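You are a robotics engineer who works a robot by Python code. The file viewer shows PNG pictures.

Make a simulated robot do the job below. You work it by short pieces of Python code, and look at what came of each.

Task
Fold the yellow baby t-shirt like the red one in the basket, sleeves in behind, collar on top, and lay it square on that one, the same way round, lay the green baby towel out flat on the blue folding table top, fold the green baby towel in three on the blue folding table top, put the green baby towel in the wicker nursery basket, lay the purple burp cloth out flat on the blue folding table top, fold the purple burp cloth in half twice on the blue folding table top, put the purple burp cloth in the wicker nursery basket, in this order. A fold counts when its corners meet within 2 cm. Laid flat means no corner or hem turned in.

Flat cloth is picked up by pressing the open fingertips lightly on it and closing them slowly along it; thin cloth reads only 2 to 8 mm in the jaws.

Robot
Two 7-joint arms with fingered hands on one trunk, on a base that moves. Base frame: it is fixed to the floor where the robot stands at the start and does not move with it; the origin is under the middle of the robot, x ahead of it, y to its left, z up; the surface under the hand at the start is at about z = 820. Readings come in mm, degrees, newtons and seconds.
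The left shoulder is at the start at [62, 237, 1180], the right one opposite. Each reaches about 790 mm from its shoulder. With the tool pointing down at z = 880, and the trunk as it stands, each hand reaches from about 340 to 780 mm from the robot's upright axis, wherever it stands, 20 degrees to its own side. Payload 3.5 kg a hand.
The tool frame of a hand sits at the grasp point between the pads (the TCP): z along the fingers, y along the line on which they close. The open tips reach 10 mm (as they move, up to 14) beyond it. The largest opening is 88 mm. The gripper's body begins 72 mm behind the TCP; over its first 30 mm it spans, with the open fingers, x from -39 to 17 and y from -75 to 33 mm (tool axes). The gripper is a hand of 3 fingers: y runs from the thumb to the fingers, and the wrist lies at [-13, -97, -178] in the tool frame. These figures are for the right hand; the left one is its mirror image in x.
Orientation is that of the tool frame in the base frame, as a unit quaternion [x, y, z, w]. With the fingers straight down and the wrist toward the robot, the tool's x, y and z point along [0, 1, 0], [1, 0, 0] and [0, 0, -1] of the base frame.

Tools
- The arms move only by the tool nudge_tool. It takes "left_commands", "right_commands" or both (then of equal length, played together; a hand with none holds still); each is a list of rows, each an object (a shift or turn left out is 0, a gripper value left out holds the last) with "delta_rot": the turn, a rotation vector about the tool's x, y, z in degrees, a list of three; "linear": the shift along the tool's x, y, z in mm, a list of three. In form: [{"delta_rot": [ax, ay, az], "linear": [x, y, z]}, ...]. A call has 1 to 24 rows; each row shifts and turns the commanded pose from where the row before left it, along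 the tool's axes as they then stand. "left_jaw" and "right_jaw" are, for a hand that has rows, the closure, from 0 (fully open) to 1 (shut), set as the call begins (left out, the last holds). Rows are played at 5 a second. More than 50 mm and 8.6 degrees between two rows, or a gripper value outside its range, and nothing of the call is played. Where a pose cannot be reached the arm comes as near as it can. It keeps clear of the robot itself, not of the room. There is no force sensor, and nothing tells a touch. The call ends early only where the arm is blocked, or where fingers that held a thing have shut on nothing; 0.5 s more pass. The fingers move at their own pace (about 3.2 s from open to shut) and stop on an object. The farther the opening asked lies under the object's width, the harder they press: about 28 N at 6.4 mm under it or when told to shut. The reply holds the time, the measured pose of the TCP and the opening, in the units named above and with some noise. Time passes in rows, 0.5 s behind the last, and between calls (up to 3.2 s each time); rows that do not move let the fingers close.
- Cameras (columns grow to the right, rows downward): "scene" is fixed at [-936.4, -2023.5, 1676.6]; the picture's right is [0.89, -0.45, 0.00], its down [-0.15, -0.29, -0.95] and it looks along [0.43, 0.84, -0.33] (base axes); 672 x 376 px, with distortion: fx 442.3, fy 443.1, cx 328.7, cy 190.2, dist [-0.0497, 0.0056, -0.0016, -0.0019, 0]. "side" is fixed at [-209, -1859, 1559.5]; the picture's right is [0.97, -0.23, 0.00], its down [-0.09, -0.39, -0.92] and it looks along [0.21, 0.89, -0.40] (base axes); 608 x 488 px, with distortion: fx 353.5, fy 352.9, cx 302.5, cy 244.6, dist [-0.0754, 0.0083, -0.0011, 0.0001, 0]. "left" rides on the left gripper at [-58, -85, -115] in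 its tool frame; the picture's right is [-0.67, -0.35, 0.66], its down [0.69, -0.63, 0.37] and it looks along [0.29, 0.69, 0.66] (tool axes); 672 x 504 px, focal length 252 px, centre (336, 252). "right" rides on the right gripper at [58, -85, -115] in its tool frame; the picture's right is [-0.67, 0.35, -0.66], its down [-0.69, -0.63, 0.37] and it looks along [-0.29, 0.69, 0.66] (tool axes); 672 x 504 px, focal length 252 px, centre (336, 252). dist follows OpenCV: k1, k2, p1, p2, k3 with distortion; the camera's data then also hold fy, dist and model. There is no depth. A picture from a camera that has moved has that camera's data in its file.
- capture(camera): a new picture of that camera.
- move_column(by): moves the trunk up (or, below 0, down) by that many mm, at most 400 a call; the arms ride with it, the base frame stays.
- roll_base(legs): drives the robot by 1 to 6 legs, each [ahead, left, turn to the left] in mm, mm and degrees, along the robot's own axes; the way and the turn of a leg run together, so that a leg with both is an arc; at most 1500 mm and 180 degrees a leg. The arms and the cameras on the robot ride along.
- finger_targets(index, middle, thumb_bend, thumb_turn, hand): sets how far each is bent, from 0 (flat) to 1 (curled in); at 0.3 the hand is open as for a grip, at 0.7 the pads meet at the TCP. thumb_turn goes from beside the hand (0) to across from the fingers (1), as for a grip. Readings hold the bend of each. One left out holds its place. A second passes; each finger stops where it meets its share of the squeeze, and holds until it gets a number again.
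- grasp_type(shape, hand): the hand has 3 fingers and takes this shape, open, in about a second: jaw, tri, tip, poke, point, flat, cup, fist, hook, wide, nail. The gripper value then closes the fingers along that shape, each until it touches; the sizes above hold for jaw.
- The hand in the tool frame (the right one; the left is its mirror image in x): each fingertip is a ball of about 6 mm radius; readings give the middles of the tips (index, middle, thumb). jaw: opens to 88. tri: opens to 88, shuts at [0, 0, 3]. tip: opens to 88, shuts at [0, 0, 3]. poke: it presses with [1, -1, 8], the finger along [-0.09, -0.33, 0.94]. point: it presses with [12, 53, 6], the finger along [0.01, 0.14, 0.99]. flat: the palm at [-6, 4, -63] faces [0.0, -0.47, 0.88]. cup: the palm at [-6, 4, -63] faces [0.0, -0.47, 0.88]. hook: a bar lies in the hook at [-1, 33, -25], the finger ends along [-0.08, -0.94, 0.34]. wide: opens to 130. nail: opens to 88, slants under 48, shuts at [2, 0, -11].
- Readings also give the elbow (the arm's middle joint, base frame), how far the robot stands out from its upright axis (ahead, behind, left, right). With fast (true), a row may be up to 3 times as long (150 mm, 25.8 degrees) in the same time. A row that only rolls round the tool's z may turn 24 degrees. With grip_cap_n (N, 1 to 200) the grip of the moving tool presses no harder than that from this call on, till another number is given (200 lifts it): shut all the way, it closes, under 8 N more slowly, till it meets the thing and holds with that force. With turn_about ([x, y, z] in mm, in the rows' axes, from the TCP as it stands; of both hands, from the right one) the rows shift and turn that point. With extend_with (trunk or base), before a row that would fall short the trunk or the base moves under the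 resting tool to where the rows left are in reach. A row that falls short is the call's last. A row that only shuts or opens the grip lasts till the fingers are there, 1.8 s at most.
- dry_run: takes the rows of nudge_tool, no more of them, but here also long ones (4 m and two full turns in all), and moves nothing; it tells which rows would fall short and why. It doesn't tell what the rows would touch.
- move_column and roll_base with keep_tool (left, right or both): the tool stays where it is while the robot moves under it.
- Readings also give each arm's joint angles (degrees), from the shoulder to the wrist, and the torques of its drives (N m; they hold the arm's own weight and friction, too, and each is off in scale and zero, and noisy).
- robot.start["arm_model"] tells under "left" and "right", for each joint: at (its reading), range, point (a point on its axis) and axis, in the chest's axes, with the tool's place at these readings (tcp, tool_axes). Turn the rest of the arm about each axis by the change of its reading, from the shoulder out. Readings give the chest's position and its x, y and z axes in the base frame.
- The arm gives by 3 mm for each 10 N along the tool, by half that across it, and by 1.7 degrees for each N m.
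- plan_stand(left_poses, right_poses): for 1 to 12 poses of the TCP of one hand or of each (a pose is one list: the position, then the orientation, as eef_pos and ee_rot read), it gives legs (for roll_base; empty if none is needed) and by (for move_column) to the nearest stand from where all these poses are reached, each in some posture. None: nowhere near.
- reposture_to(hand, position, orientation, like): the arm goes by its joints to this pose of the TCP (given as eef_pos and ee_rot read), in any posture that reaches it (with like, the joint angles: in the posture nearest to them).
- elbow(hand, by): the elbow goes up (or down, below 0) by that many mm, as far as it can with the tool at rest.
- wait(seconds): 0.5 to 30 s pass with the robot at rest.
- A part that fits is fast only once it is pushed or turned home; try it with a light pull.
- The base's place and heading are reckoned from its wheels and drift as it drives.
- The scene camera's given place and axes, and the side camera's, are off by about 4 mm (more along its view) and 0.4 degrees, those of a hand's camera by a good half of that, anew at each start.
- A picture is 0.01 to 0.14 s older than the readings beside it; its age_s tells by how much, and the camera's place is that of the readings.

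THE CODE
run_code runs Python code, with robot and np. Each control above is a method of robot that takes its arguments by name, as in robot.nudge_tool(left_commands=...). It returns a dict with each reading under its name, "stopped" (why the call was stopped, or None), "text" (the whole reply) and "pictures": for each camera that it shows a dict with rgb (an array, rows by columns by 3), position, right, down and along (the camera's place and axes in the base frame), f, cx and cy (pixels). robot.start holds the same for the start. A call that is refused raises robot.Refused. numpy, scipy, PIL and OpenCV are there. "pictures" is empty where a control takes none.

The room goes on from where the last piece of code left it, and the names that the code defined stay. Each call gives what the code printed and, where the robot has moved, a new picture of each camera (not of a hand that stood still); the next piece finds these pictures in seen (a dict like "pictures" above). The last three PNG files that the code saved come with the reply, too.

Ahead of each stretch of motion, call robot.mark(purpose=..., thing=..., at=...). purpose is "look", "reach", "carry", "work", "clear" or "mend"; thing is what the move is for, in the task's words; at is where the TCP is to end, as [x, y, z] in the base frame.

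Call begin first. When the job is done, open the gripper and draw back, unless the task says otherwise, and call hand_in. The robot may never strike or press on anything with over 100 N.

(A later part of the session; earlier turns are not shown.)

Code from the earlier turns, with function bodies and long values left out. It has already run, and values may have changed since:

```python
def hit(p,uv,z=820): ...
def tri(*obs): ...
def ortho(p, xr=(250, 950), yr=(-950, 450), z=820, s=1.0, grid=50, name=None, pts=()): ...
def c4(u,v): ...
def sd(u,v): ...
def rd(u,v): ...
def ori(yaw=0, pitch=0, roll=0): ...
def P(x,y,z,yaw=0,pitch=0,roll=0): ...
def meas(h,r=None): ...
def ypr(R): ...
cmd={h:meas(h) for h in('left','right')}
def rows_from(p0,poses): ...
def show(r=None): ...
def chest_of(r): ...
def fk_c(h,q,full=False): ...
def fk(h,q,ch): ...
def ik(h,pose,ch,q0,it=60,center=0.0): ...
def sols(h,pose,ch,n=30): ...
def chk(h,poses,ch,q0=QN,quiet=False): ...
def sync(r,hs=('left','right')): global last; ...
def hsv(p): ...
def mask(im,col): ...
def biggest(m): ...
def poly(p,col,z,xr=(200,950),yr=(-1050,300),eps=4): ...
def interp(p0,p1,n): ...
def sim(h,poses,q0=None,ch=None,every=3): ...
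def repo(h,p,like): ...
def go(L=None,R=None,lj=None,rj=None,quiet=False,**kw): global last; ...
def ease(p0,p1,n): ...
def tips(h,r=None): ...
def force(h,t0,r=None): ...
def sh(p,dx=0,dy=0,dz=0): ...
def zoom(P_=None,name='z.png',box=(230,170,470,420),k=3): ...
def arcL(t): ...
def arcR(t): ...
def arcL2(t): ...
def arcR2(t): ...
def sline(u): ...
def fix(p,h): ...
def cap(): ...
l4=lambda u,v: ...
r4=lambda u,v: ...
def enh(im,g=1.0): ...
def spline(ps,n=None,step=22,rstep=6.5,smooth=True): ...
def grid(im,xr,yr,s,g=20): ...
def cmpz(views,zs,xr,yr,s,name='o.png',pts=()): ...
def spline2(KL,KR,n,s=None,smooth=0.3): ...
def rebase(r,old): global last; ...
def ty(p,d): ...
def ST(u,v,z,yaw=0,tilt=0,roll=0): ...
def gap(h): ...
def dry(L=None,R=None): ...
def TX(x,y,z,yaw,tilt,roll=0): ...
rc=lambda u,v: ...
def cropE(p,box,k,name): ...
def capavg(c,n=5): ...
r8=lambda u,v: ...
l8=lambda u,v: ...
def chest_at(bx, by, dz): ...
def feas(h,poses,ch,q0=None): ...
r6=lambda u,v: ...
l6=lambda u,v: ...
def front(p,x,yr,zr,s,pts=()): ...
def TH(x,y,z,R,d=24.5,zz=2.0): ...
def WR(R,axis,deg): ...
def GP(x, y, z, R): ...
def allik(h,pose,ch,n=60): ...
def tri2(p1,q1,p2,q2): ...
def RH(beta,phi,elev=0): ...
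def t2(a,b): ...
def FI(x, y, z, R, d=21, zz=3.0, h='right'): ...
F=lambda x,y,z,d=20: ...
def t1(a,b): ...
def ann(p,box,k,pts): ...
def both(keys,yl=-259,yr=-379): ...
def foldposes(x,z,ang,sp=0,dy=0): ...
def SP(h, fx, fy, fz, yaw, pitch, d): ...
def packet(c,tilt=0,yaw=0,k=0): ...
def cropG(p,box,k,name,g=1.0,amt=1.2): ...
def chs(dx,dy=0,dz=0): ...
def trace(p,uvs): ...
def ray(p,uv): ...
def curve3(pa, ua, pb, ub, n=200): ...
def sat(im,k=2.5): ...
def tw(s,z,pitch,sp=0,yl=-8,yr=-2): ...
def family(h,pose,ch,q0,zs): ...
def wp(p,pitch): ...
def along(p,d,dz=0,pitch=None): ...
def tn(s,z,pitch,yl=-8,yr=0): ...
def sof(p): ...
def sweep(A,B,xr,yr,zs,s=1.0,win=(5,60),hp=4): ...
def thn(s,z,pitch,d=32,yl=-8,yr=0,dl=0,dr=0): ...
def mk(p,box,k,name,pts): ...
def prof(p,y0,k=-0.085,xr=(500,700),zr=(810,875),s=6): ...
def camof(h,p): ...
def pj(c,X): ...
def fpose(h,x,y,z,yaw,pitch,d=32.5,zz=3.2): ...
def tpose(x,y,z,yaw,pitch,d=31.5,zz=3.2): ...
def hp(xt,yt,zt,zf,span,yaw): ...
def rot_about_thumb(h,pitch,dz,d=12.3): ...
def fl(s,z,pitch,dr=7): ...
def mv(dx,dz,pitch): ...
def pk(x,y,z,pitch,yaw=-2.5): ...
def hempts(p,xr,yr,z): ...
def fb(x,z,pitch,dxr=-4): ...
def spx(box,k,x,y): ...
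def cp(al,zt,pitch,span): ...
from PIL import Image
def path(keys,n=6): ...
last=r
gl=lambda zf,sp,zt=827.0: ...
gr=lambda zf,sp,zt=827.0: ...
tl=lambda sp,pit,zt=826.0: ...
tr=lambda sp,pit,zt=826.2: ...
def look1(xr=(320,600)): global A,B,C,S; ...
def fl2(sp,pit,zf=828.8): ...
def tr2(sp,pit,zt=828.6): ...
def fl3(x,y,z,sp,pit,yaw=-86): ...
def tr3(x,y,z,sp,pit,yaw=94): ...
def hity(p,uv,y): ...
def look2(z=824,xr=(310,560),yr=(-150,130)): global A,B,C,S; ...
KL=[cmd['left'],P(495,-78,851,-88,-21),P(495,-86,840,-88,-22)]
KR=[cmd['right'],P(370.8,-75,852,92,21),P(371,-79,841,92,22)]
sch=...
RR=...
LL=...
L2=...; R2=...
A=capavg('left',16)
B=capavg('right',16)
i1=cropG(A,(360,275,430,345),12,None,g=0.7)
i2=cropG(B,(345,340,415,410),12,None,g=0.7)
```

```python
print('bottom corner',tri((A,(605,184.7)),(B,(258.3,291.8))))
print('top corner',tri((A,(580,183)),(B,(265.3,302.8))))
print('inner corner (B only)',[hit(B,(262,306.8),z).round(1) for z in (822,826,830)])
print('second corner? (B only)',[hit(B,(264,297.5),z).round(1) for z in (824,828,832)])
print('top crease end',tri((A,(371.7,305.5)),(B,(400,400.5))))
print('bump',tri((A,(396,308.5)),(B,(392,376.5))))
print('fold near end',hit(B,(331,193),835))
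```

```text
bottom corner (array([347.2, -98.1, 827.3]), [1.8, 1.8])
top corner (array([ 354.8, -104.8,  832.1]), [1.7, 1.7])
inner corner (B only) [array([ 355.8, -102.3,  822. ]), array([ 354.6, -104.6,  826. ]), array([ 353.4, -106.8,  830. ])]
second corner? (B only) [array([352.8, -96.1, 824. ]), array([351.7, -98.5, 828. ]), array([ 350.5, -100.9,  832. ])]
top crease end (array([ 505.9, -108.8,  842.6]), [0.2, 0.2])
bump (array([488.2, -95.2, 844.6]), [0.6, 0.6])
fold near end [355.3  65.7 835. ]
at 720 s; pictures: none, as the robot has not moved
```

```python
def pl7(p): return [float(v) for v in p[0]]+[float(v) for v in p[1].as_quat()]
def fL(x,y,z,sp,pit,yaw=-18): return fpose('left',x,y,z,yaw,pit,sp/2,3.0)
def fR(x,y,z,sp,pit,yaw=18): return fpose('right',x,y,z,yaw,pit,sp/2,3.0)
KL=[fL(381,36,870,52,-3),fL(381,36,832,52,-3),fL(303,36,832,52,-3),fL(303,36,832,52,46),fL(303,36,835,16,22),fL(340,36,900,16,15),fL(430,36,1010,16,10),fL(440,36,1110,16,10)]
KR=[fR(377,-82,870,52,-3),fR(377,-82,832,52,-3),fR(296,-82,832,52,-3),fR(296,-82,832,52,46),fR(296,-82,835,16,22),fR(335,-82,900,16,15),fR(426,-82,1010,16,10),fR(436,-82,1110,16,10)]
r=robot.plan_stand(left_poses=[pl7(p) for p in KL],right_poses=[pl7(p) for p in KR]); print({k:v for k,v in r.items() if k in('legs','by','text')})
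ch0=chest_of(last)
for bx in (-150,-190):
    ch=(ch0[0]+[bx-16.4,-74,0],ch0[1]); print('== base',bx)
    l0=sh(cmd['left'],dx=bx-16.4,dy=-74); r0=sh(cmd['right'],dx=bx-16.4,dy=-74)
    sim('left',path([l0]+KL,4),ch=ch,every=4); sim('right',path([r0]+KR,4),ch=ch,every=4)
```

```text
{'text': 'legs: [[-75.0, 0.0, 0.0]]\nby: 0.0', 'legs': [[-75.0, 0.0, 0.0]], 'by': 0.0}
== base -150
   left [355.8  42.1 874.4] [-18.  -3.   0.] q [ 54.  35. -53. 103.  61. -92.  77.] e 0 a 0 elb [ 142.  333. 1025.]
   left [355.8  42.1 836.4] [-18.  -3.   0.] q [ 51.  34. -55. 100.  55. -86.  74.] e 0 a 0 elb [ 132.  329. 1009.]
   left [277.8  42.1 836.4] [-18.  -3.   0.] q [ 44.  37. -57. 116.  53. -96.  86.] e 0 a 0 elb [102. 350. 990.]
   left [283.2  40.3 815.4] [-18.  46.  -0.] q [ 22.  37. -65. 111. -42. -60. 111.] e 0 a 0 elb [ -6. 371. 933.]
   left [294.3  36.7 834.8] [-18.  22.  -0.] q [ 32.  37. -59. 119.  10. -76.  86.] e 0 a 0 elb [ 48. 366. 956.]
   left [331.3  36.7 900.8] [-18.  15.   0.] q [ 43.  37. -51. 119.  37. -88.  82.] e 0 a 0 elb [100. 355. 991.]
   left [ 421.4   36.7 1011.6] [-18.  10.   0.] q [ 63.  36. -42. 102.  64. -94.  73.] e 0 a 0 elb [ 172.  323. 1073.]
   left [ 431.4   36.7 1111.6] [-18.  10.   0.] q [  75.   37.  -38.   98.   78. -104.   75.] e 0 a 0 elb [ 196.  311. 1134.]
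   right [351.8 -88.1 874.4] [18. -3.  0.] q [ 62.  42. -65. 105.  63. -84.  84.] e 0 a 0 elb [ 162. -392. 1072.]
   right [351.8 -88.1 836.4] [18. -3.  0.] q [ 59.  40. -67. 102.  57. -79.  82.] e 0 a 0 elb [ 155. -387. 1052.]
   right [270.8 -88.1 836.4] [18. -3.  0.] q [ 54.  43. -69. 119.  54. -91.  96.] e 0 a 0 elb [ 133. -408. 1037.]
   right [276.2 -86.3 815.4] [18. 46.  0.] q [ 31.  41. -78. 112. -36. -74. 122.] e 0 a 0 elb [  38. -426.  960.]
   right [287.3 -82.7 834.8] [18. 22.  0.] q [ 41.  43. -71. 121.  11. -80. 100.] e 0 a 0 elb [  84. -423.  993.]
   right [326.3 -82.7 900.8] [18. 15. -0.] q [ 53.  45. -63. 121.  38. -86.  94.] e 0 a 0 elb [ 130. -417. 1041.]
   right [ 417.4  -82.7 1011.6] [18. 10. -0.] q [ 72.  45. -56. 105.  66. -85.  80.] e 0 a 0 elb [ 181. -391. 1126.]
   right [ 427.4  -82.7 1111.6] [18. 10.  0.] q [ 83.  46. -52. 100.  81. -92.  79.] e 0 a 0 elb [ 193. -382. 1185.]
== base -190
   left [355.8  42.1 874.4] [-18.  -3.   0.] q [ 57.  33. -52.  93.  62. -86.  70.] e 0 a 0 elb [ 115.  318. 1035.]
   left [355.8  42.1 836.4] [-18.  -3.   0.] q [ 54.  31. -54.  90.  56. -80.  67.] e 0 a 0 elb [ 106.  313. 1019.]
   left [277.8  42.1 836.4] [-18.  -3.   0.] q [ 47.  35. -56. 108.  54. -91.  80.] e 0 a 0 elb [  77.  341. 1000.]
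   left [283.2  40.3 815.4] [-18.  46.  -0.] q [ 22.  34. -59. 105. -43. -52. 106.] e 0 a 0 elb [-41. 356. 926.]
   left [294.3  36.7 834.8] [-18.  22.  -0.] q [ 35.  35. -56. 112.  13. -70.  81.] e 0 a 0 elb [ 22. 355. 959.]
   left [331.3  36.7 900.8] [-18.  15.   0.] q [ 46.  36. -50. 111.  38. -82.  77.] e 0 a 0 elb [  75.  345. 1000.]
   left [ 421.4   36.7 1011.6] [-18.  10.   0.] q [ 67.  34. -43.  92.  63. -87.  66.] e 0 a 0 elb [ 143.  309. 1085.]
   left [ 431.4   36.7 1111.6] [-18.  10.   0.] q [ 78.  35. -39.  87.  75. -96.  66.] e 0 a 0 elb [ 163.  296. 1145.]
   right [351.8 -88.1 874.4] [18. -3.  0.] q [ 66.  40. -66.  95.  64. -77.  77.] e 0 a 0 elb [ 134. -377. 1082.]
   right [351.8 -88.1 836.4] [18. -3.  0.] q [ 63.  38. -68.  92.  59. -73.  75.] e 0 a 0 elb [ 128. -371. 1062.]
   right [270.8 -88.1 836.4] [18. -3.  0.] q [ 57.  42. -69. 111.  55. -84.  90.] e 0 a 0 elb [ 106. -400. 1049.]
   right [276.2 -86.3 815.4] [18. 46.  0.] q [ 32.  39. -73. 107. -37. -66. 119.] e 0 a 0 elb [   6. -417.  958.]
   right [287.3 -82.7 834.8] [18. 22.  0.] q [ 44.  42. -68. 114.  13. -73.  96.] e 0 a 0 elb [  58. -415.  999.]
   right [326.3 -82.7 900.8] [18. 15. -0.] q [ 56.  44. -63. 113.  39. -78.  90.] e 0 a 0 elb [ 102. -409. 1052.]
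   right [ 417.4  -82.7 1011.6] [18. 10. -0.] q [ 75.  43. -58.  94.  67. -77.  73.] e 0 a 0 elb [ 150. -376. 1137.]
   right [ 427.4  -82.7 1111.6] [18. 10.  0.] q [ 86.  44. -54.  90.  80. -85.  70.] e 0 a 0 elb [ 160. -366. 1193.]
at 720 s; pictures: scene, side
```

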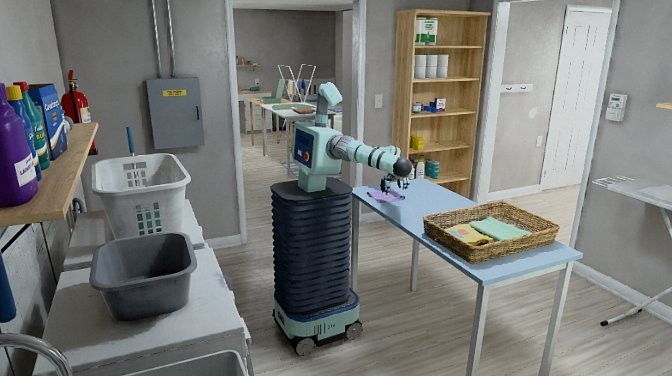

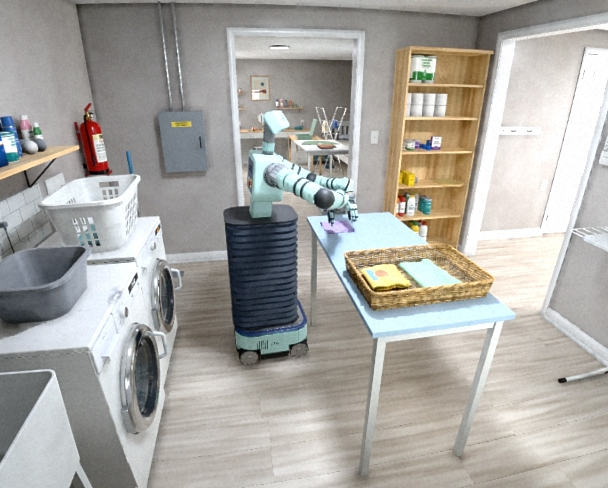

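```python
robot.mark(purpose='reach',thing='purple burp cloth: the near edge of the folded packet',at=[352,-88,836])
r=robot.roll_base(legs=[[-172,-74,0]]); sync(r); show(); print(r['stopped'])
l0,r0=cmd['left'],cmd['right']
KL=[l0,P(345,-50,897,-52,0),fL(381,36,872,52,-3)]
KR=[r0,P(268,-150,897,52,0),fR(377,-82,872,52,-3)]
LL=spline(KL,14); RR=spline(KR,14)
for a,b in zip(LL,RR): print(a[0].round(0),ypr(a[1])[0].round(0),b[0].round(0),ypr(b[1])[0].round(0))
dry(LL,RR)
```

```text
t 721.9 stopped None base [-146.2, -23.0, 0.4] chest [-143.5, -24.8, 1179.0]
  left [ 324.1 -166.9  892.1] [-82.2   1.8   0.1] err [0. 0. 0.] w 23.8 q [ 68.  11. -55.  73.  88. -71.   0.] elb [179.0, 188.0, 1046.0]
  right [ 199.5 -186.7  889. ] [86.   4.1 -0.1] err [0. 0. 0.] w 22.5 q [ 49.  76. -62. 126. 108. -47. -25.] elb [48.0, -526.0, 1137.0]
None
[ 327. -153.  894.] -79.0 [ 206. -184.  891.] 82.0
[ 330. -138.  895.] -75.0 [ 214. -180.  893.] 78.0
[ 333. -121.  896.] -71.0 [ 223. -176.  895.] 73.0
[ 336. -104.  896.] -67.0 [ 233. -170.  896.] 68.0
[339. -86. 897.] -62.0 [ 244. -164.  897.] 63.0
[342. -69. 897.] -57.0 [ 256. -157.  897.] 58.0
[345. -51. 897.] -52.0 [ 268. -150.  897.] 52.0
[347. -35. 896.] -47.0 [ 280. -142.  896.] 46.0
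[349. -19. 894.] -41.0 [ 293. -133.  894.] 41.0
[351.  -4. 891.] -36.0 [ 306. -124.  891.] 36.0
[353.  10. 888.] -31.0 [ 319. -114.  888.] 31.0
[354.  22. 884.] -26.0 [ 331. -105.  884.] 26.0
[355.  33. 880.] -22.0 [342. -96. 880.] 22.0
[356.  42. 876.] -18.0 [352. -88. 876.] 18.0
every row is in reach
left fingertips at the last pose, as now bent (base frame): [[370.0, 32.0, 872.0], [375.0, 45.0, 872.0], [339.0, 48.0, 875.0]]
right fingertips at the last pose, as now bent (base frame): [[368.0, -78.0, 872.0], [372.0, -91.0, 873.0], [334.0, -94.0, 874.0]]
at 722 s; pictures: scene, right, left, side
```

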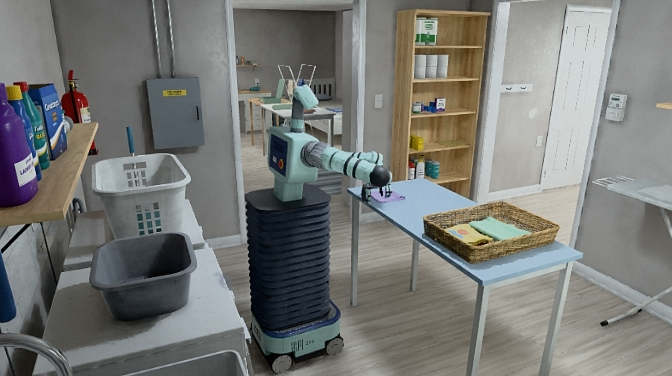

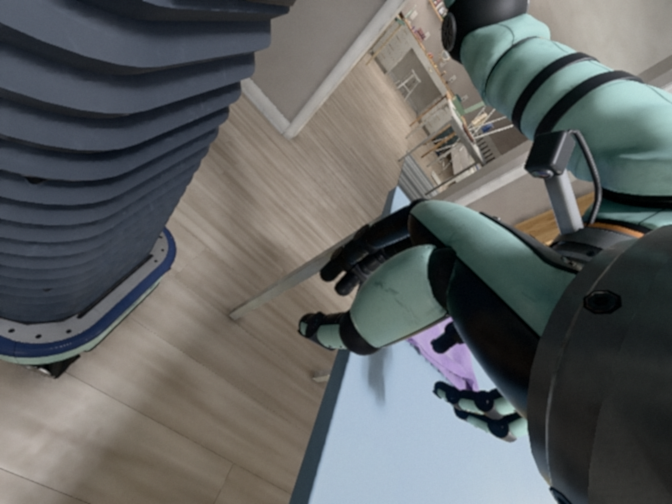

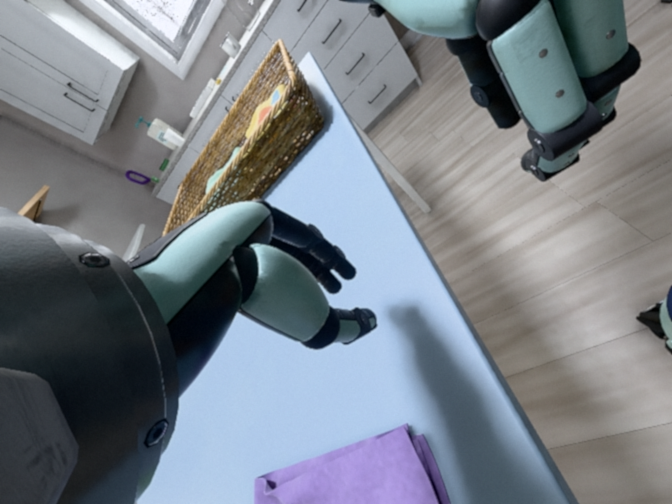

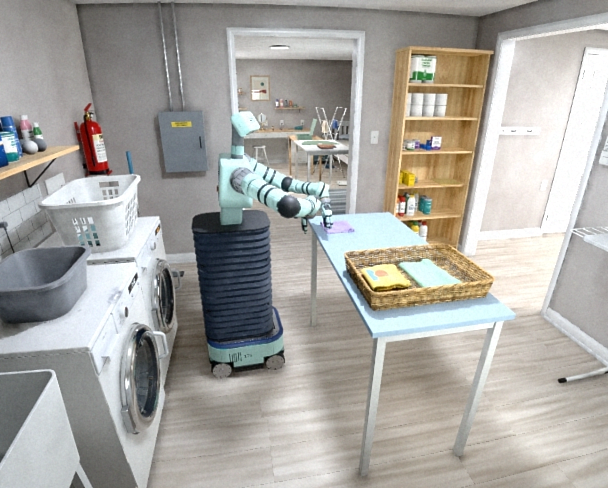

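```python
go(LL,RR,lj=0.55,rj=0.55)
A=capavg('left',10); B=capavg('right',10)
print(gap('left'),gap('right'),tips('left').round(1),tips('right').round(1),A['position'],B['position'])
xr=(270,540);yr=(-130,90)
o1=grid(ortho(A,xr,yr,822,3.6,0),xr,yr,3.6,10); o2=grid(ortho(B,xr,yr,822,3.6,0),xr,yr,3.6,10)
Image.fromarray(np.hstack([o1,o2])).save('/tmp/o.png')
Image.fromarray(A['rgb']).resize((1344,1008)).save('/tmp/a2.png')
Image.fromarray(B['rgb']).resize((1344,1008)).save('/tmp/b2.png')
```

```text
t 725.9 stopped None base [-146.0, -23.0, 0.4] chest [-142.2, -23.1, 1179.0]
  left [356.1  41.8 875.4] [-18.1  -2.8   0. ] err [ 0.3 -0.3 -1. ] w 39.5 q [ 53.  36. -52. 104.  61. -92.  77.] elb [139.0, 333.0, 1024.0]
  right [352.2 -88.2 876.4] [17.9 -2.9  0. ] err [ 0.4 -0.1  0. ] w 37.2 q [ 62.  42. -65. 106.  63. -84.  85.] elb [161.0, -393.0, 1073.0]
53.5 51.1 [[379.1  28.9 871. ]
 [383.8  42.5 870.4]
 [330.   50.  875.2]] [[374.1 -75.7 871.8]
 [379.6 -88.2 872.7]
 [327.6 -95.7 874.8]] [263.5  13.3 995.1] [258.4 -56.8 995.1]
at 726 s; pictures: scene, right, left, side, o.png, a2.png, b2.png
```

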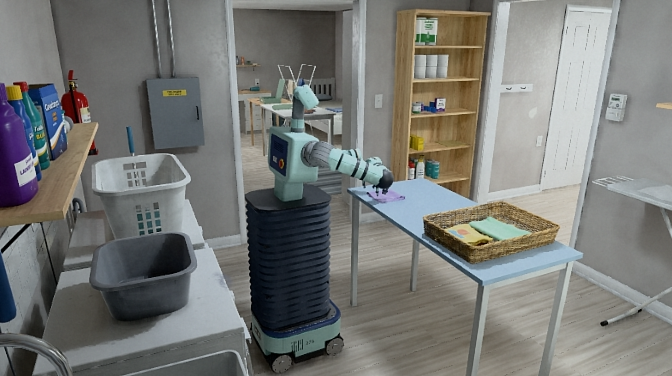

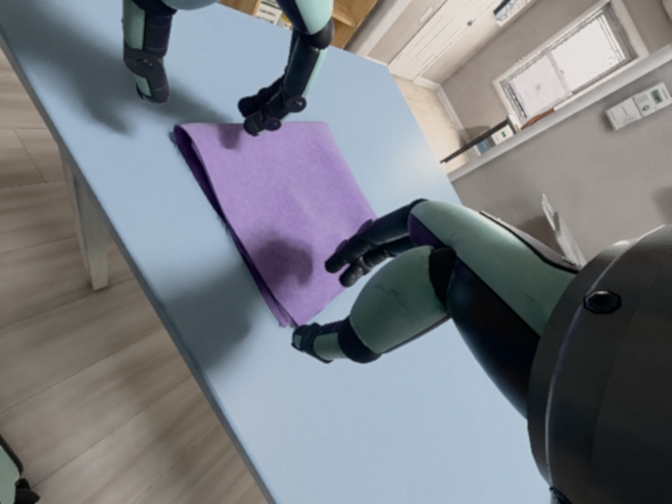

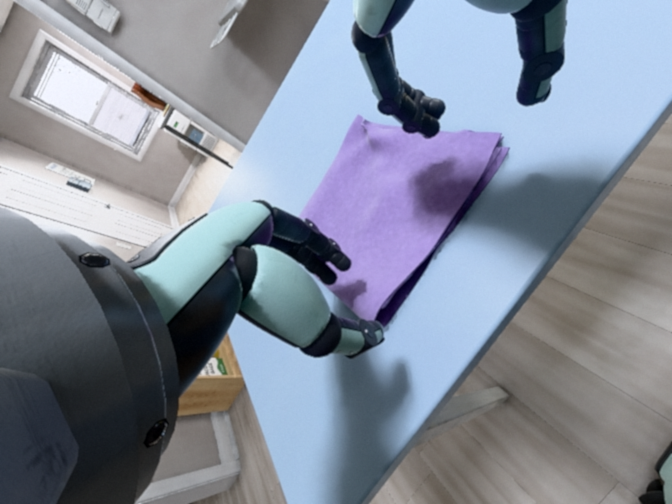

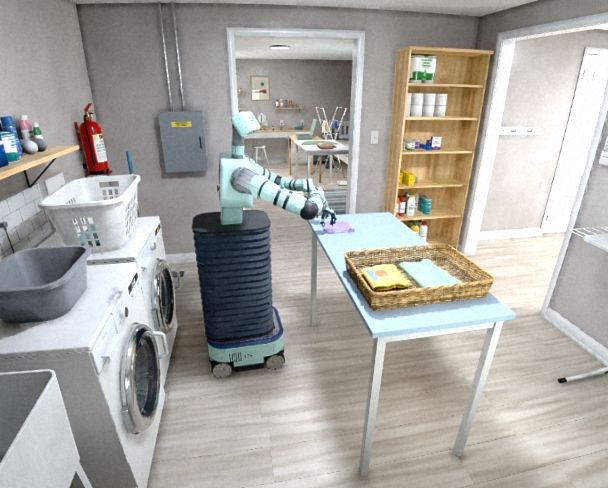

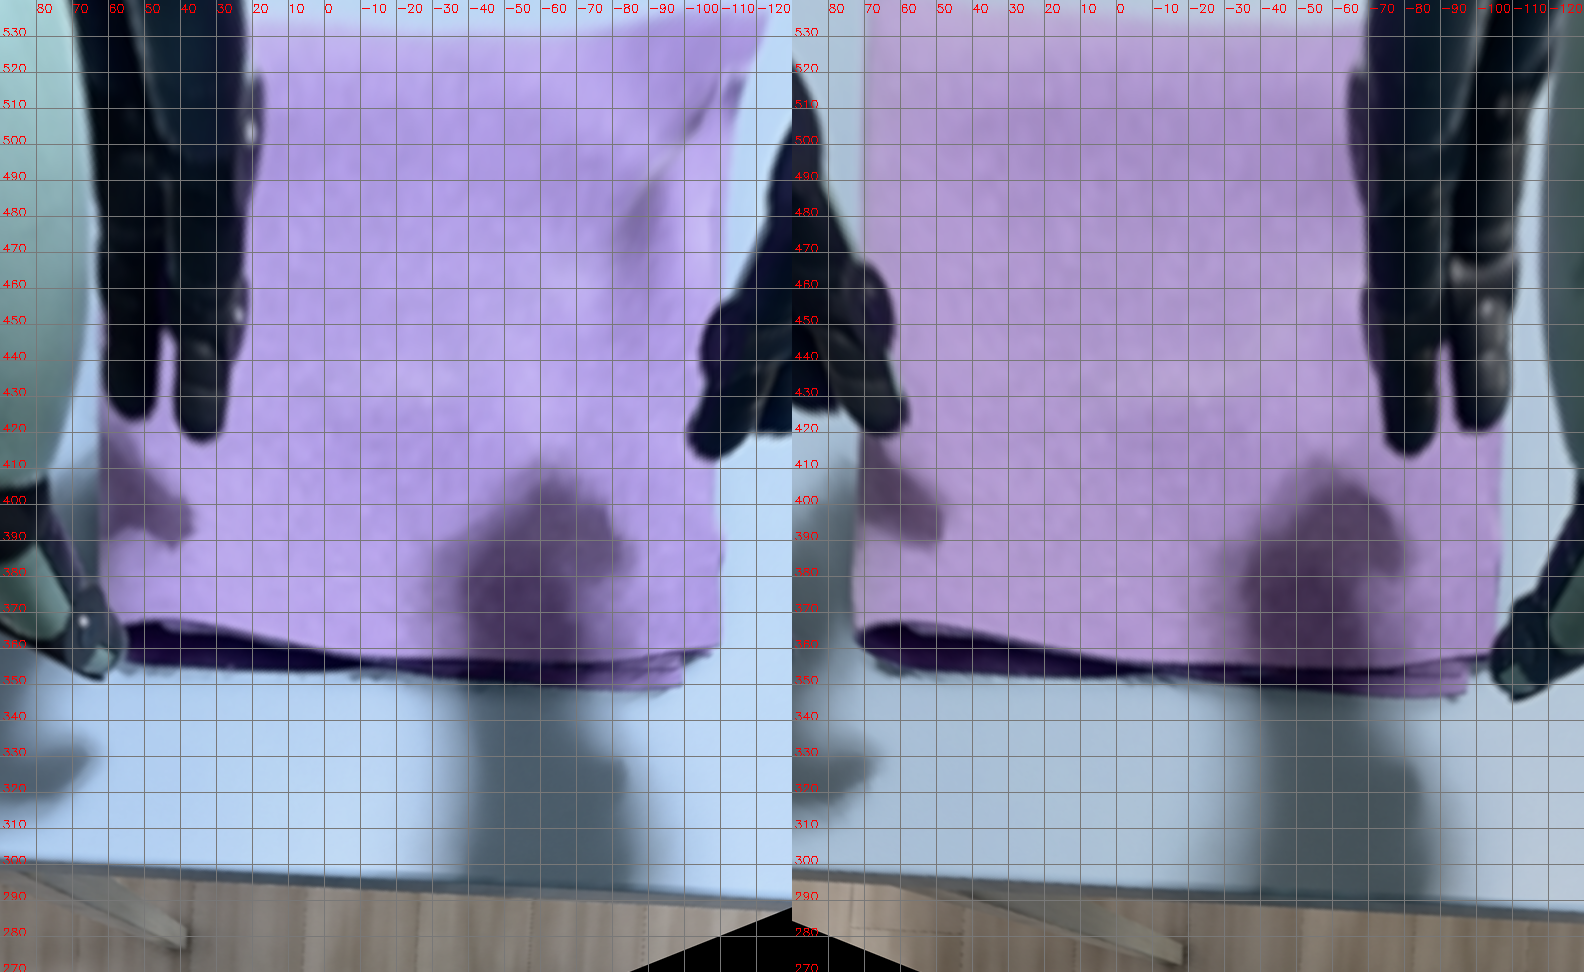

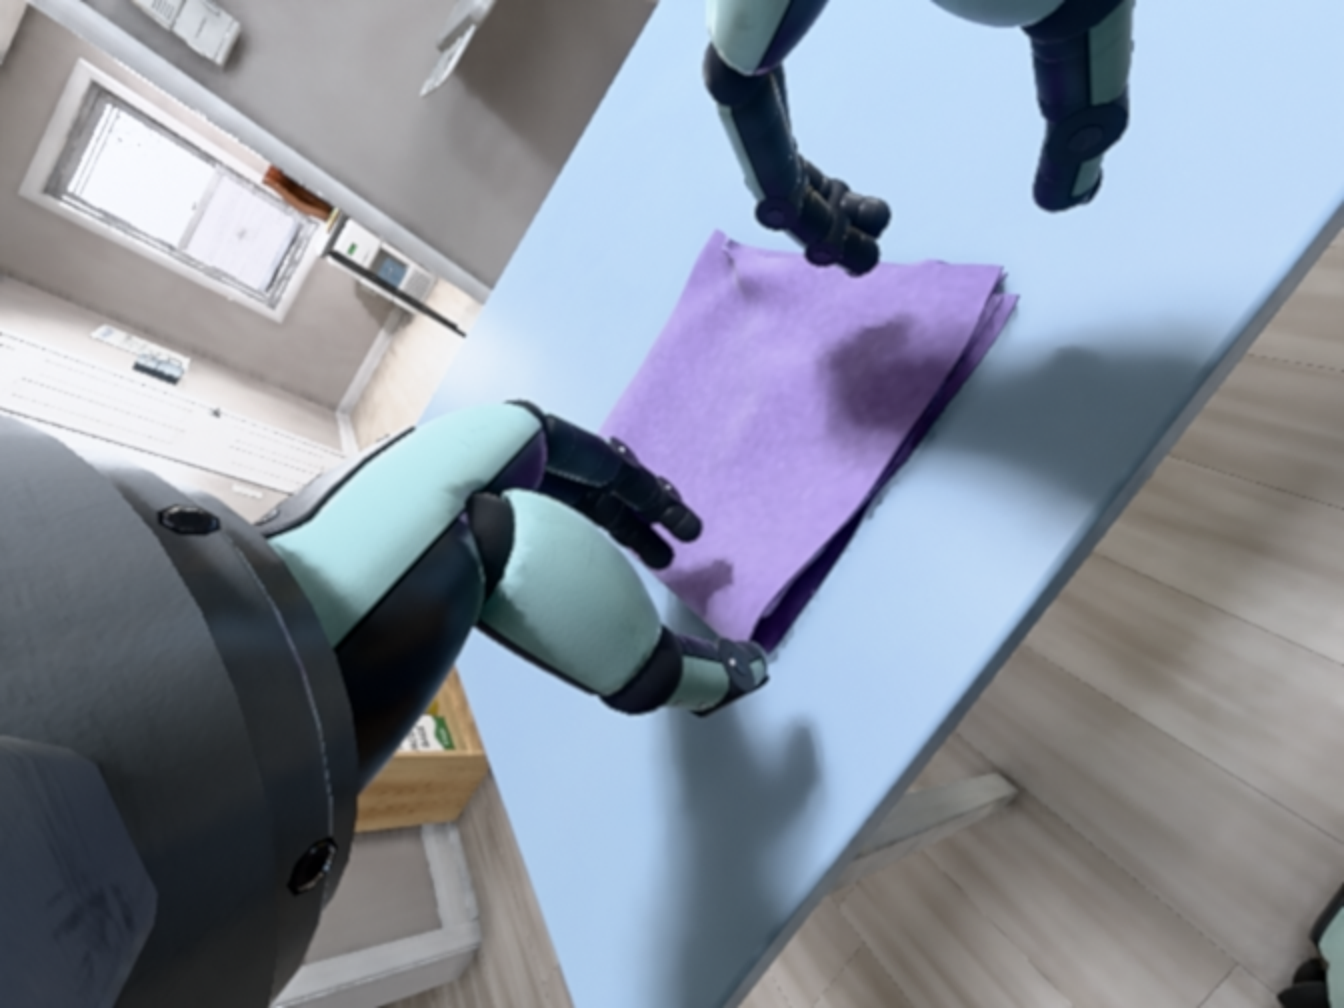

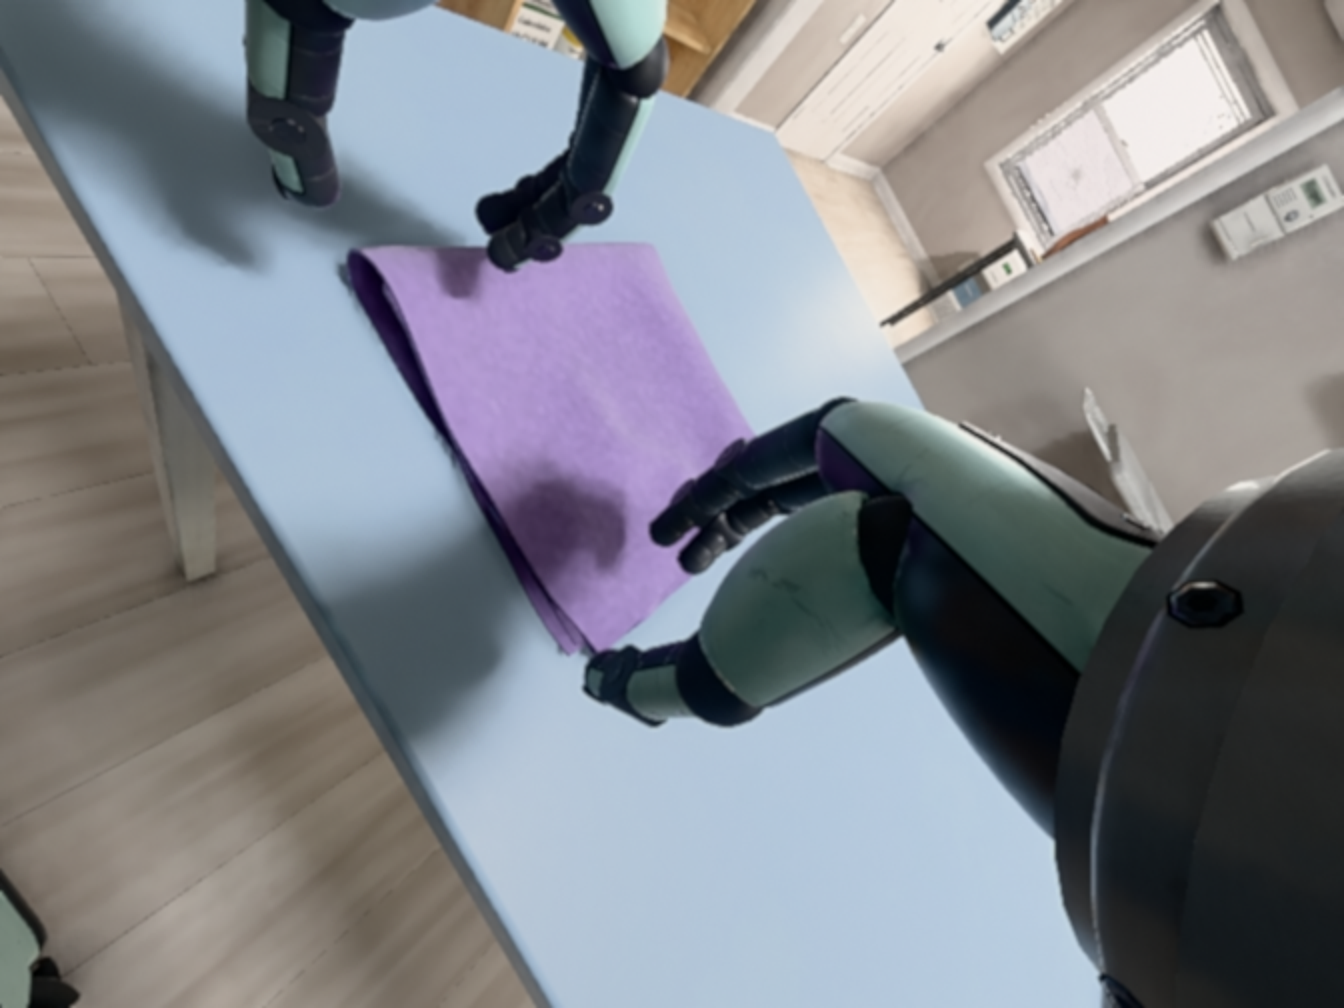

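```python
sync(last)
La=spline([cmd['left'],fL(383.5,33,848,53,-3),fL(383.5,33,832.6,53,-3)],6); Ra=spline([cmd['right'],fR(377.5,-77,848,51,-3),fR(377.5,-77,832.4,51,-3)],6)
go(La,Ra); print(tips('left').round(1),tips('right').round(1),last['left_fingertips'],last['right_fingertips'])
robot.mark(purpose='work',thing='purple burp cloth: slide its near edge over the table rim',at=[276,-85,836])
LL,RR=spline2([cmd['left'],fL(306,33,832.6,53,-3)],[cmd['right'],fR(301,-77,832.4,51,-3)],8,smooth=0.7)
go(LL,RR); print(tips('left').round(1),tips('right').round(1),last['left_fingertips'],last['right_fingertips'])
A=capavg('left',10); B=capavg('right',10)
xr=(240,480);yr=(-130,90)
o1=grid(ortho(A,xr,yr,822,3.6,0),xr,yr,3.6,10); o2=grid(ortho(B,xr,yr,822,3.6,0),xr,yr,3.6,10)
Image.fromarray(np.hstack([o1,o2])).save('/tmp/o.png')
Image.fromarray(np.hstack([cropG(A,(280,60,580,360),3,None,g=0.8),cropG(B,(90,60,390,360),3,None,g=0.7)])).save('/tmp/a.png')
```

```text
t 727.4 stopped None base [-146.0, -23.0, 0.4] chest [-142.3, -23.0, 1179.0]
  left [357.5  39.1 837.4] [-18.  -3.   0.] err [-0.4 -0.1  0.4] w 39.5 q [ 50.  33. -54. 100.  55. -87.  74.] elb [131.0, 326.0, 1008.0]
  right [352.5 -82.8 837. ] [17.9 -2.9  0.1] err [-0.3  0.1  0.3] w 37.2 q [ 59.  39. -66. 102.  57. -80.  83.] elb [154.0, -384.0, 1050.0]
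[[380.5  26.3 833. ]
 [385.1  39.8 832.4]
 [331.4  47.3 837.3]] [[374.4 -70.3 832.3]
 [379.9 -82.8 833.2]
 [327.9 -90.3 835.4]] [[-5.1, 26.0, 3.1], [9.2, 26.3, 3.7], [-0.3, -27.3, 1.5]] [[5.1, 24.9, 3.4], [-8.4, 26.2, 2.4], [0.4, -25.6, 2.9]]
t 729.3 stopped None base [-146.0, -23.0, 0.4] chest [-143.1, -23.0, 1179.3]
  left [280.   39.1 837.6] [-18.   -2.8   0. ] err [-0.4 -0.1  0.6] w 39.5 q [ 43.  36. -56. 116.  53. -98.  86.] elb [100.0, 346.0, 987.0]
  right [275.8 -83.2 836.9] [17.9 -2.8 -0.1] err [-0.5 -0.3  0.2] w 37.2 q [ 54.  42. -69. 118.  54. -91.  96.] elb [135.0, -403.0, 1037.0]
[[303.   26.3 833.2]
 [307.7  39.8 832.6]
 [253.9  47.3 837.4]] [[299.1 -70.2 831.1]
 [303.2 -83.2 833.2]
 [251.2 -90.7 835.3]] [[-5.1, 26.0, 3.1], [9.2, 26.3, 3.7], [-0.3, -27.3, 1.5]] [[5.2, 26.4, 4.5], [-8.4, 26.2, 2.4], [0.4, -25.6, 2.9]]
at 729 s; pictures: scene, right, left, side, o.png, a.png
```

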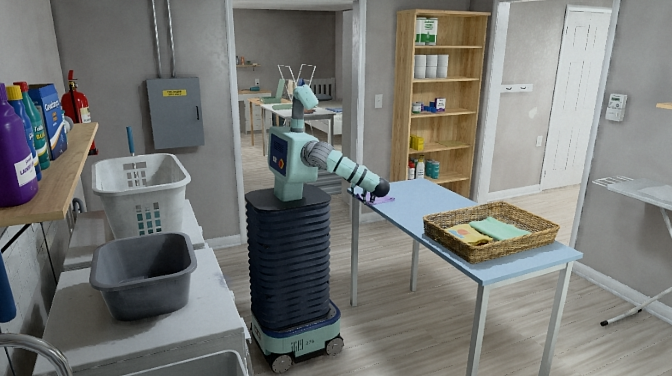

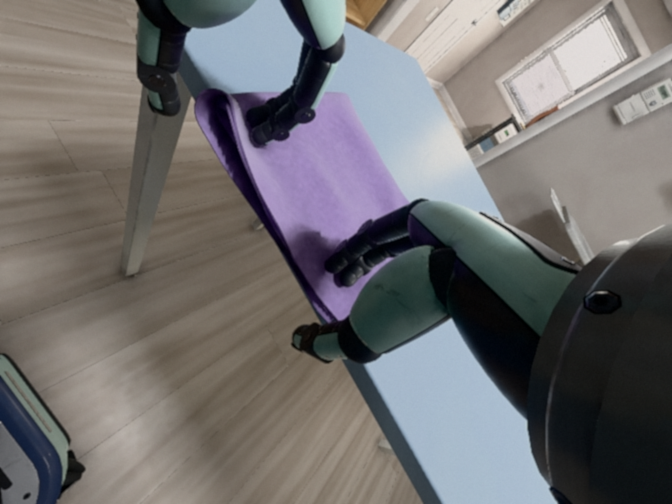

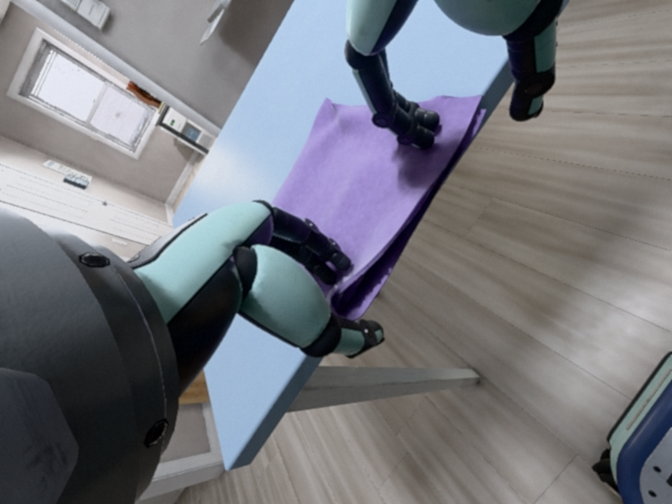

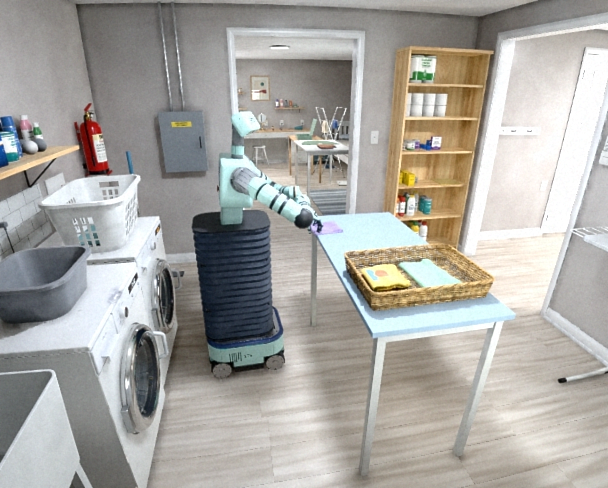

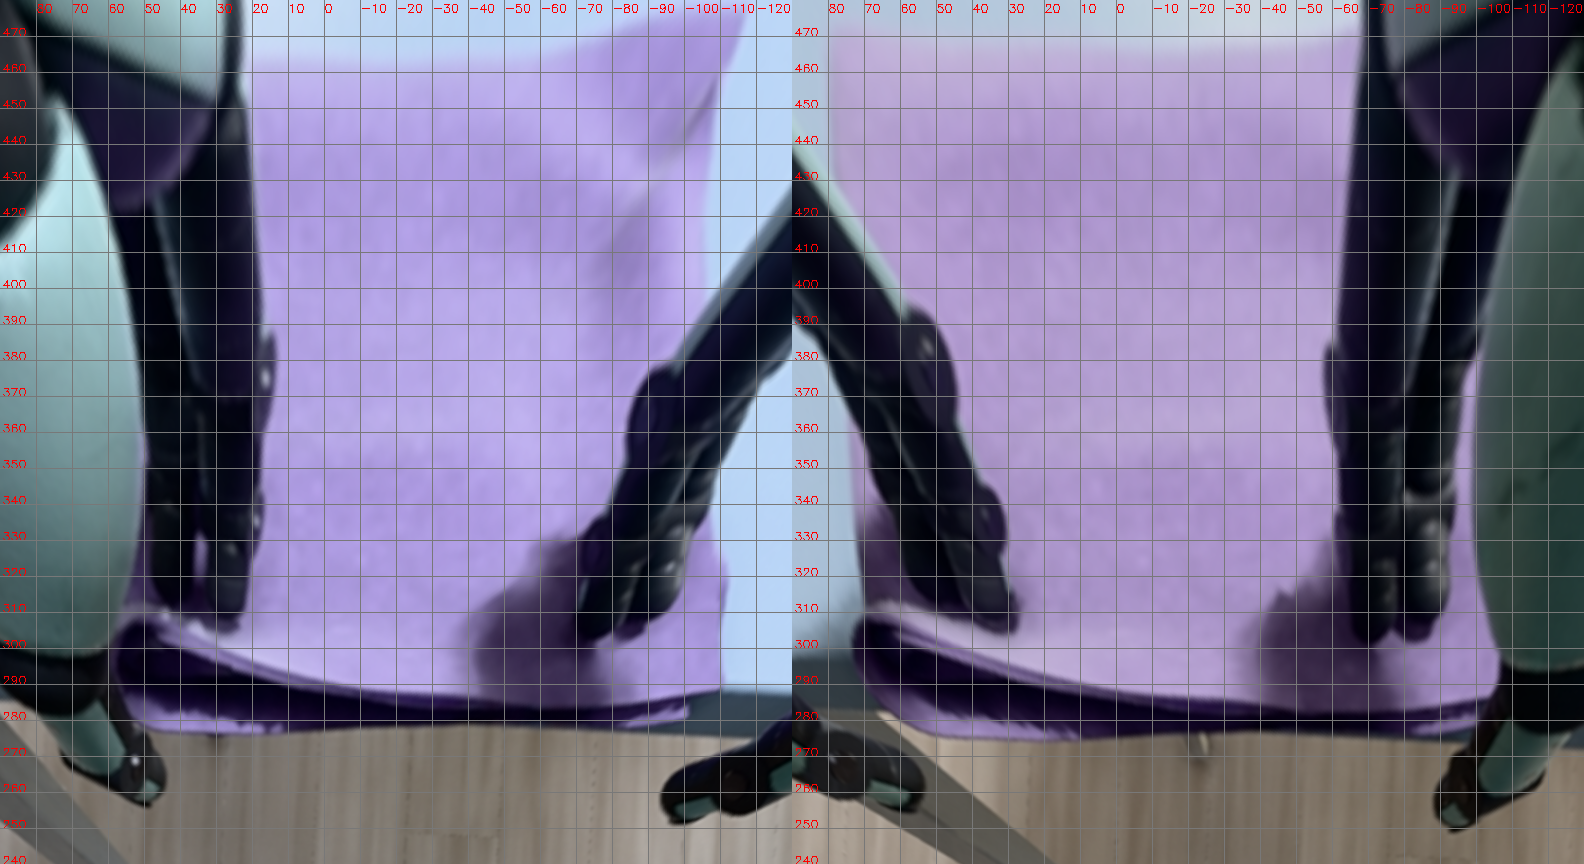

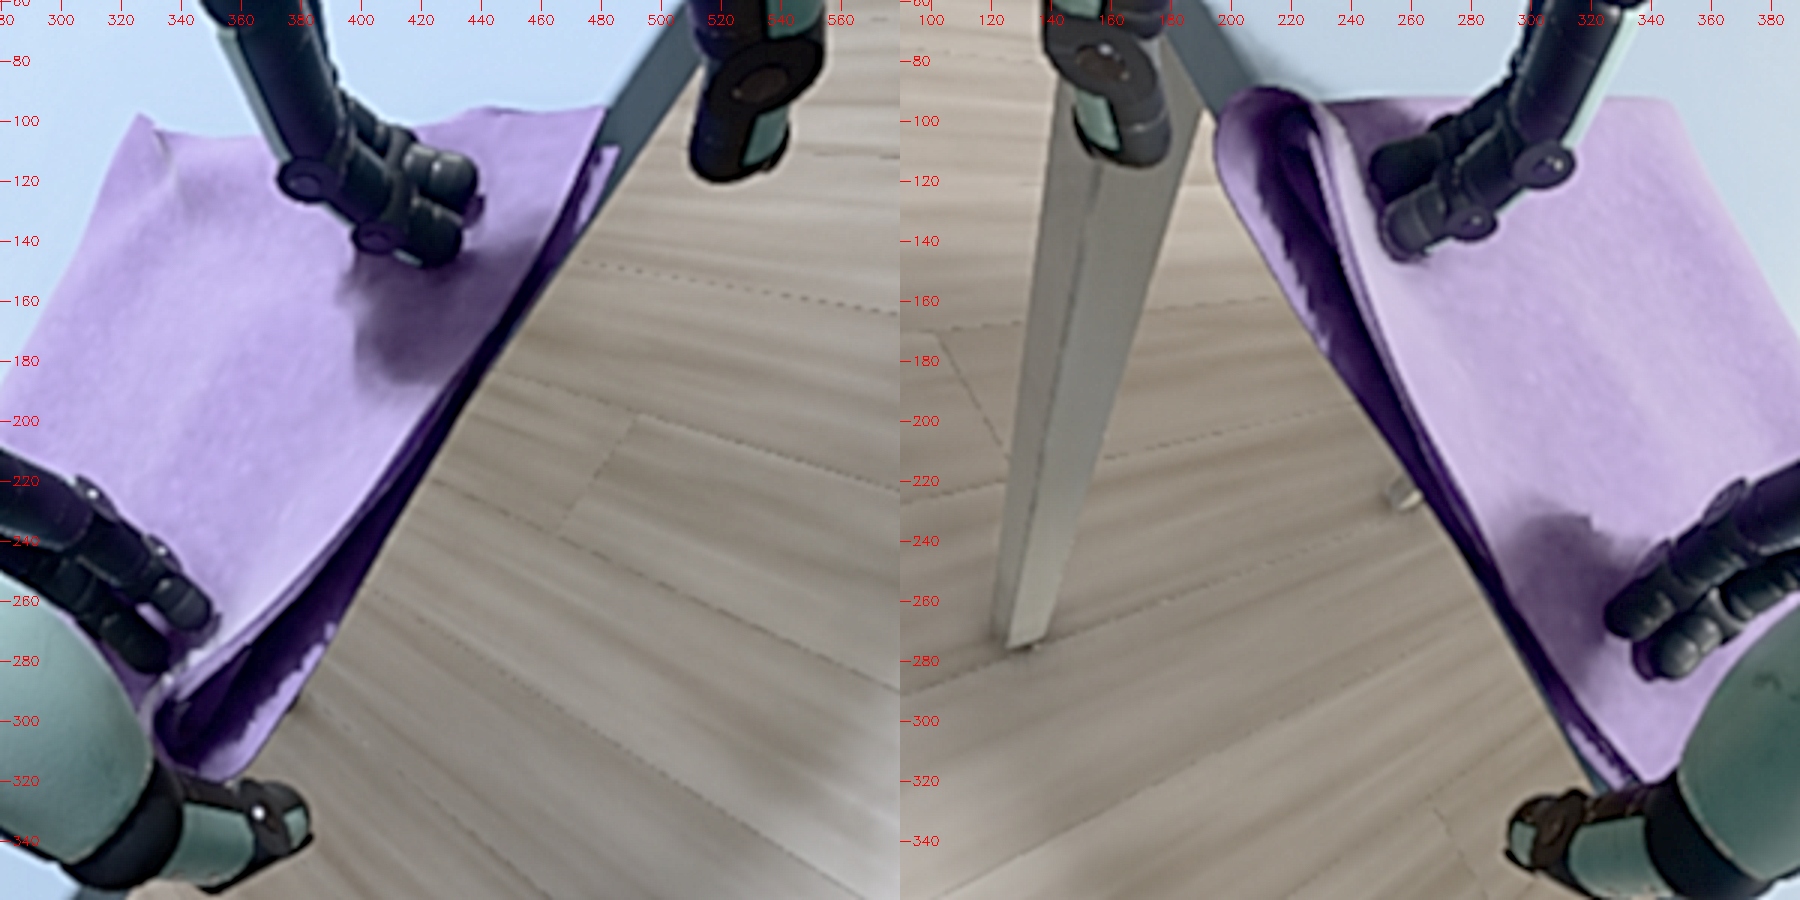

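```python
RR=[fR(303,-77,835.5,52,-3),fR(307,-77,834.5,52,-3),fR(307.5,-77,831,52,-3),fR(307.3,-77,830.3,52,-3),fR(303.5,-77,830.3,52,-2),fR(300.5,-77,830.3,52,0)]
LL=[fL(306,33,832.6-0.3*i,53,-3+0.5*i) for i in range(1,7)]
robot.mark(purpose='reach',thing='purple burp cloth: all layers at its near edge',at=[278,-83,816])
n=7; tt=np.arange(1,n+1)/n; tt=0.6*tt+0.4*tt*tt*(3-2*tt)
LL+=[fL(306-2.5*t,33,830.8+0.4*t,53,45*t) for t in tt]
RR+=[fR(300.5-2.5*t,-77,830.3+0.6*t,52,45*t) for t in tt]
dry(LL,RR)
go(LL,RR); print(tips('left').round(1),tips('right').round(1),last['left_fingertips'],last['right_fingertips'])
A=capavg('left',10); B=capavg('right',10)
Image.fromarray(np.hstack([cropG(A,(280,60,580,360),3,None,g=0.7),cropG(B,(90,60,390,360),3,None,g=0.6)])).save('/tmp/a.png')
print(A['position'],B['position'])
```

```text
every row is in reach
left fingertips at the last pose, as now bent (base frame): [[301.0, 26.0, 832.0], [305.0, 40.0, 831.0], [266.0, 43.0, 795.0]]
right fingertips at the last pose, as now bent (base frame): [[296.0, -70.0, 830.0], [300.0, -84.0, 831.0], [262.0, -87.0, 794.0]]
t 732.3 stopped None base [-146.0, -23.0, 0.4] chest [-144.3, -23.0, 1179.4]
  left [282.3  36.8 815.4] [-17.9  44.9  -0.2] err [-0.7 -0.7  0.8] w 39.8 q [ 22.  37. -66. 112. -40. -62. 110.] elb [-3.0, 371.0, 935.0]
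  right [277.5 -82.1 814.8] [18.2 44.7 -0. ] err [-0.4 -0.7  0.2] w 37.8 q [ 33.  41. -79. 112. -33. -74. 121.] elb [44.0, -423.0, 963.0]
[[300.3  25.6 831.6]
 [305.4  39.  831.3]
 [264.8  42.1 795.1]] [[296.7 -70.3 830.2]
 [299.4 -83.7 831.5]
 [261.  -87.3 794.1]] [[-5.1, 26.0, 3.1], [9.2, 26.3, 3.7], [-0.3, -27.3, 1.5]] [[5.2, 26.4, 4.5], [-8.4, 26.2, 2.4], [0.2, -26.9, 2.5]]
[130.1  28.  837.5] [124.8 -70.7 835.9]
at 732 s; pictures: scene, right, left, side, a.png
```

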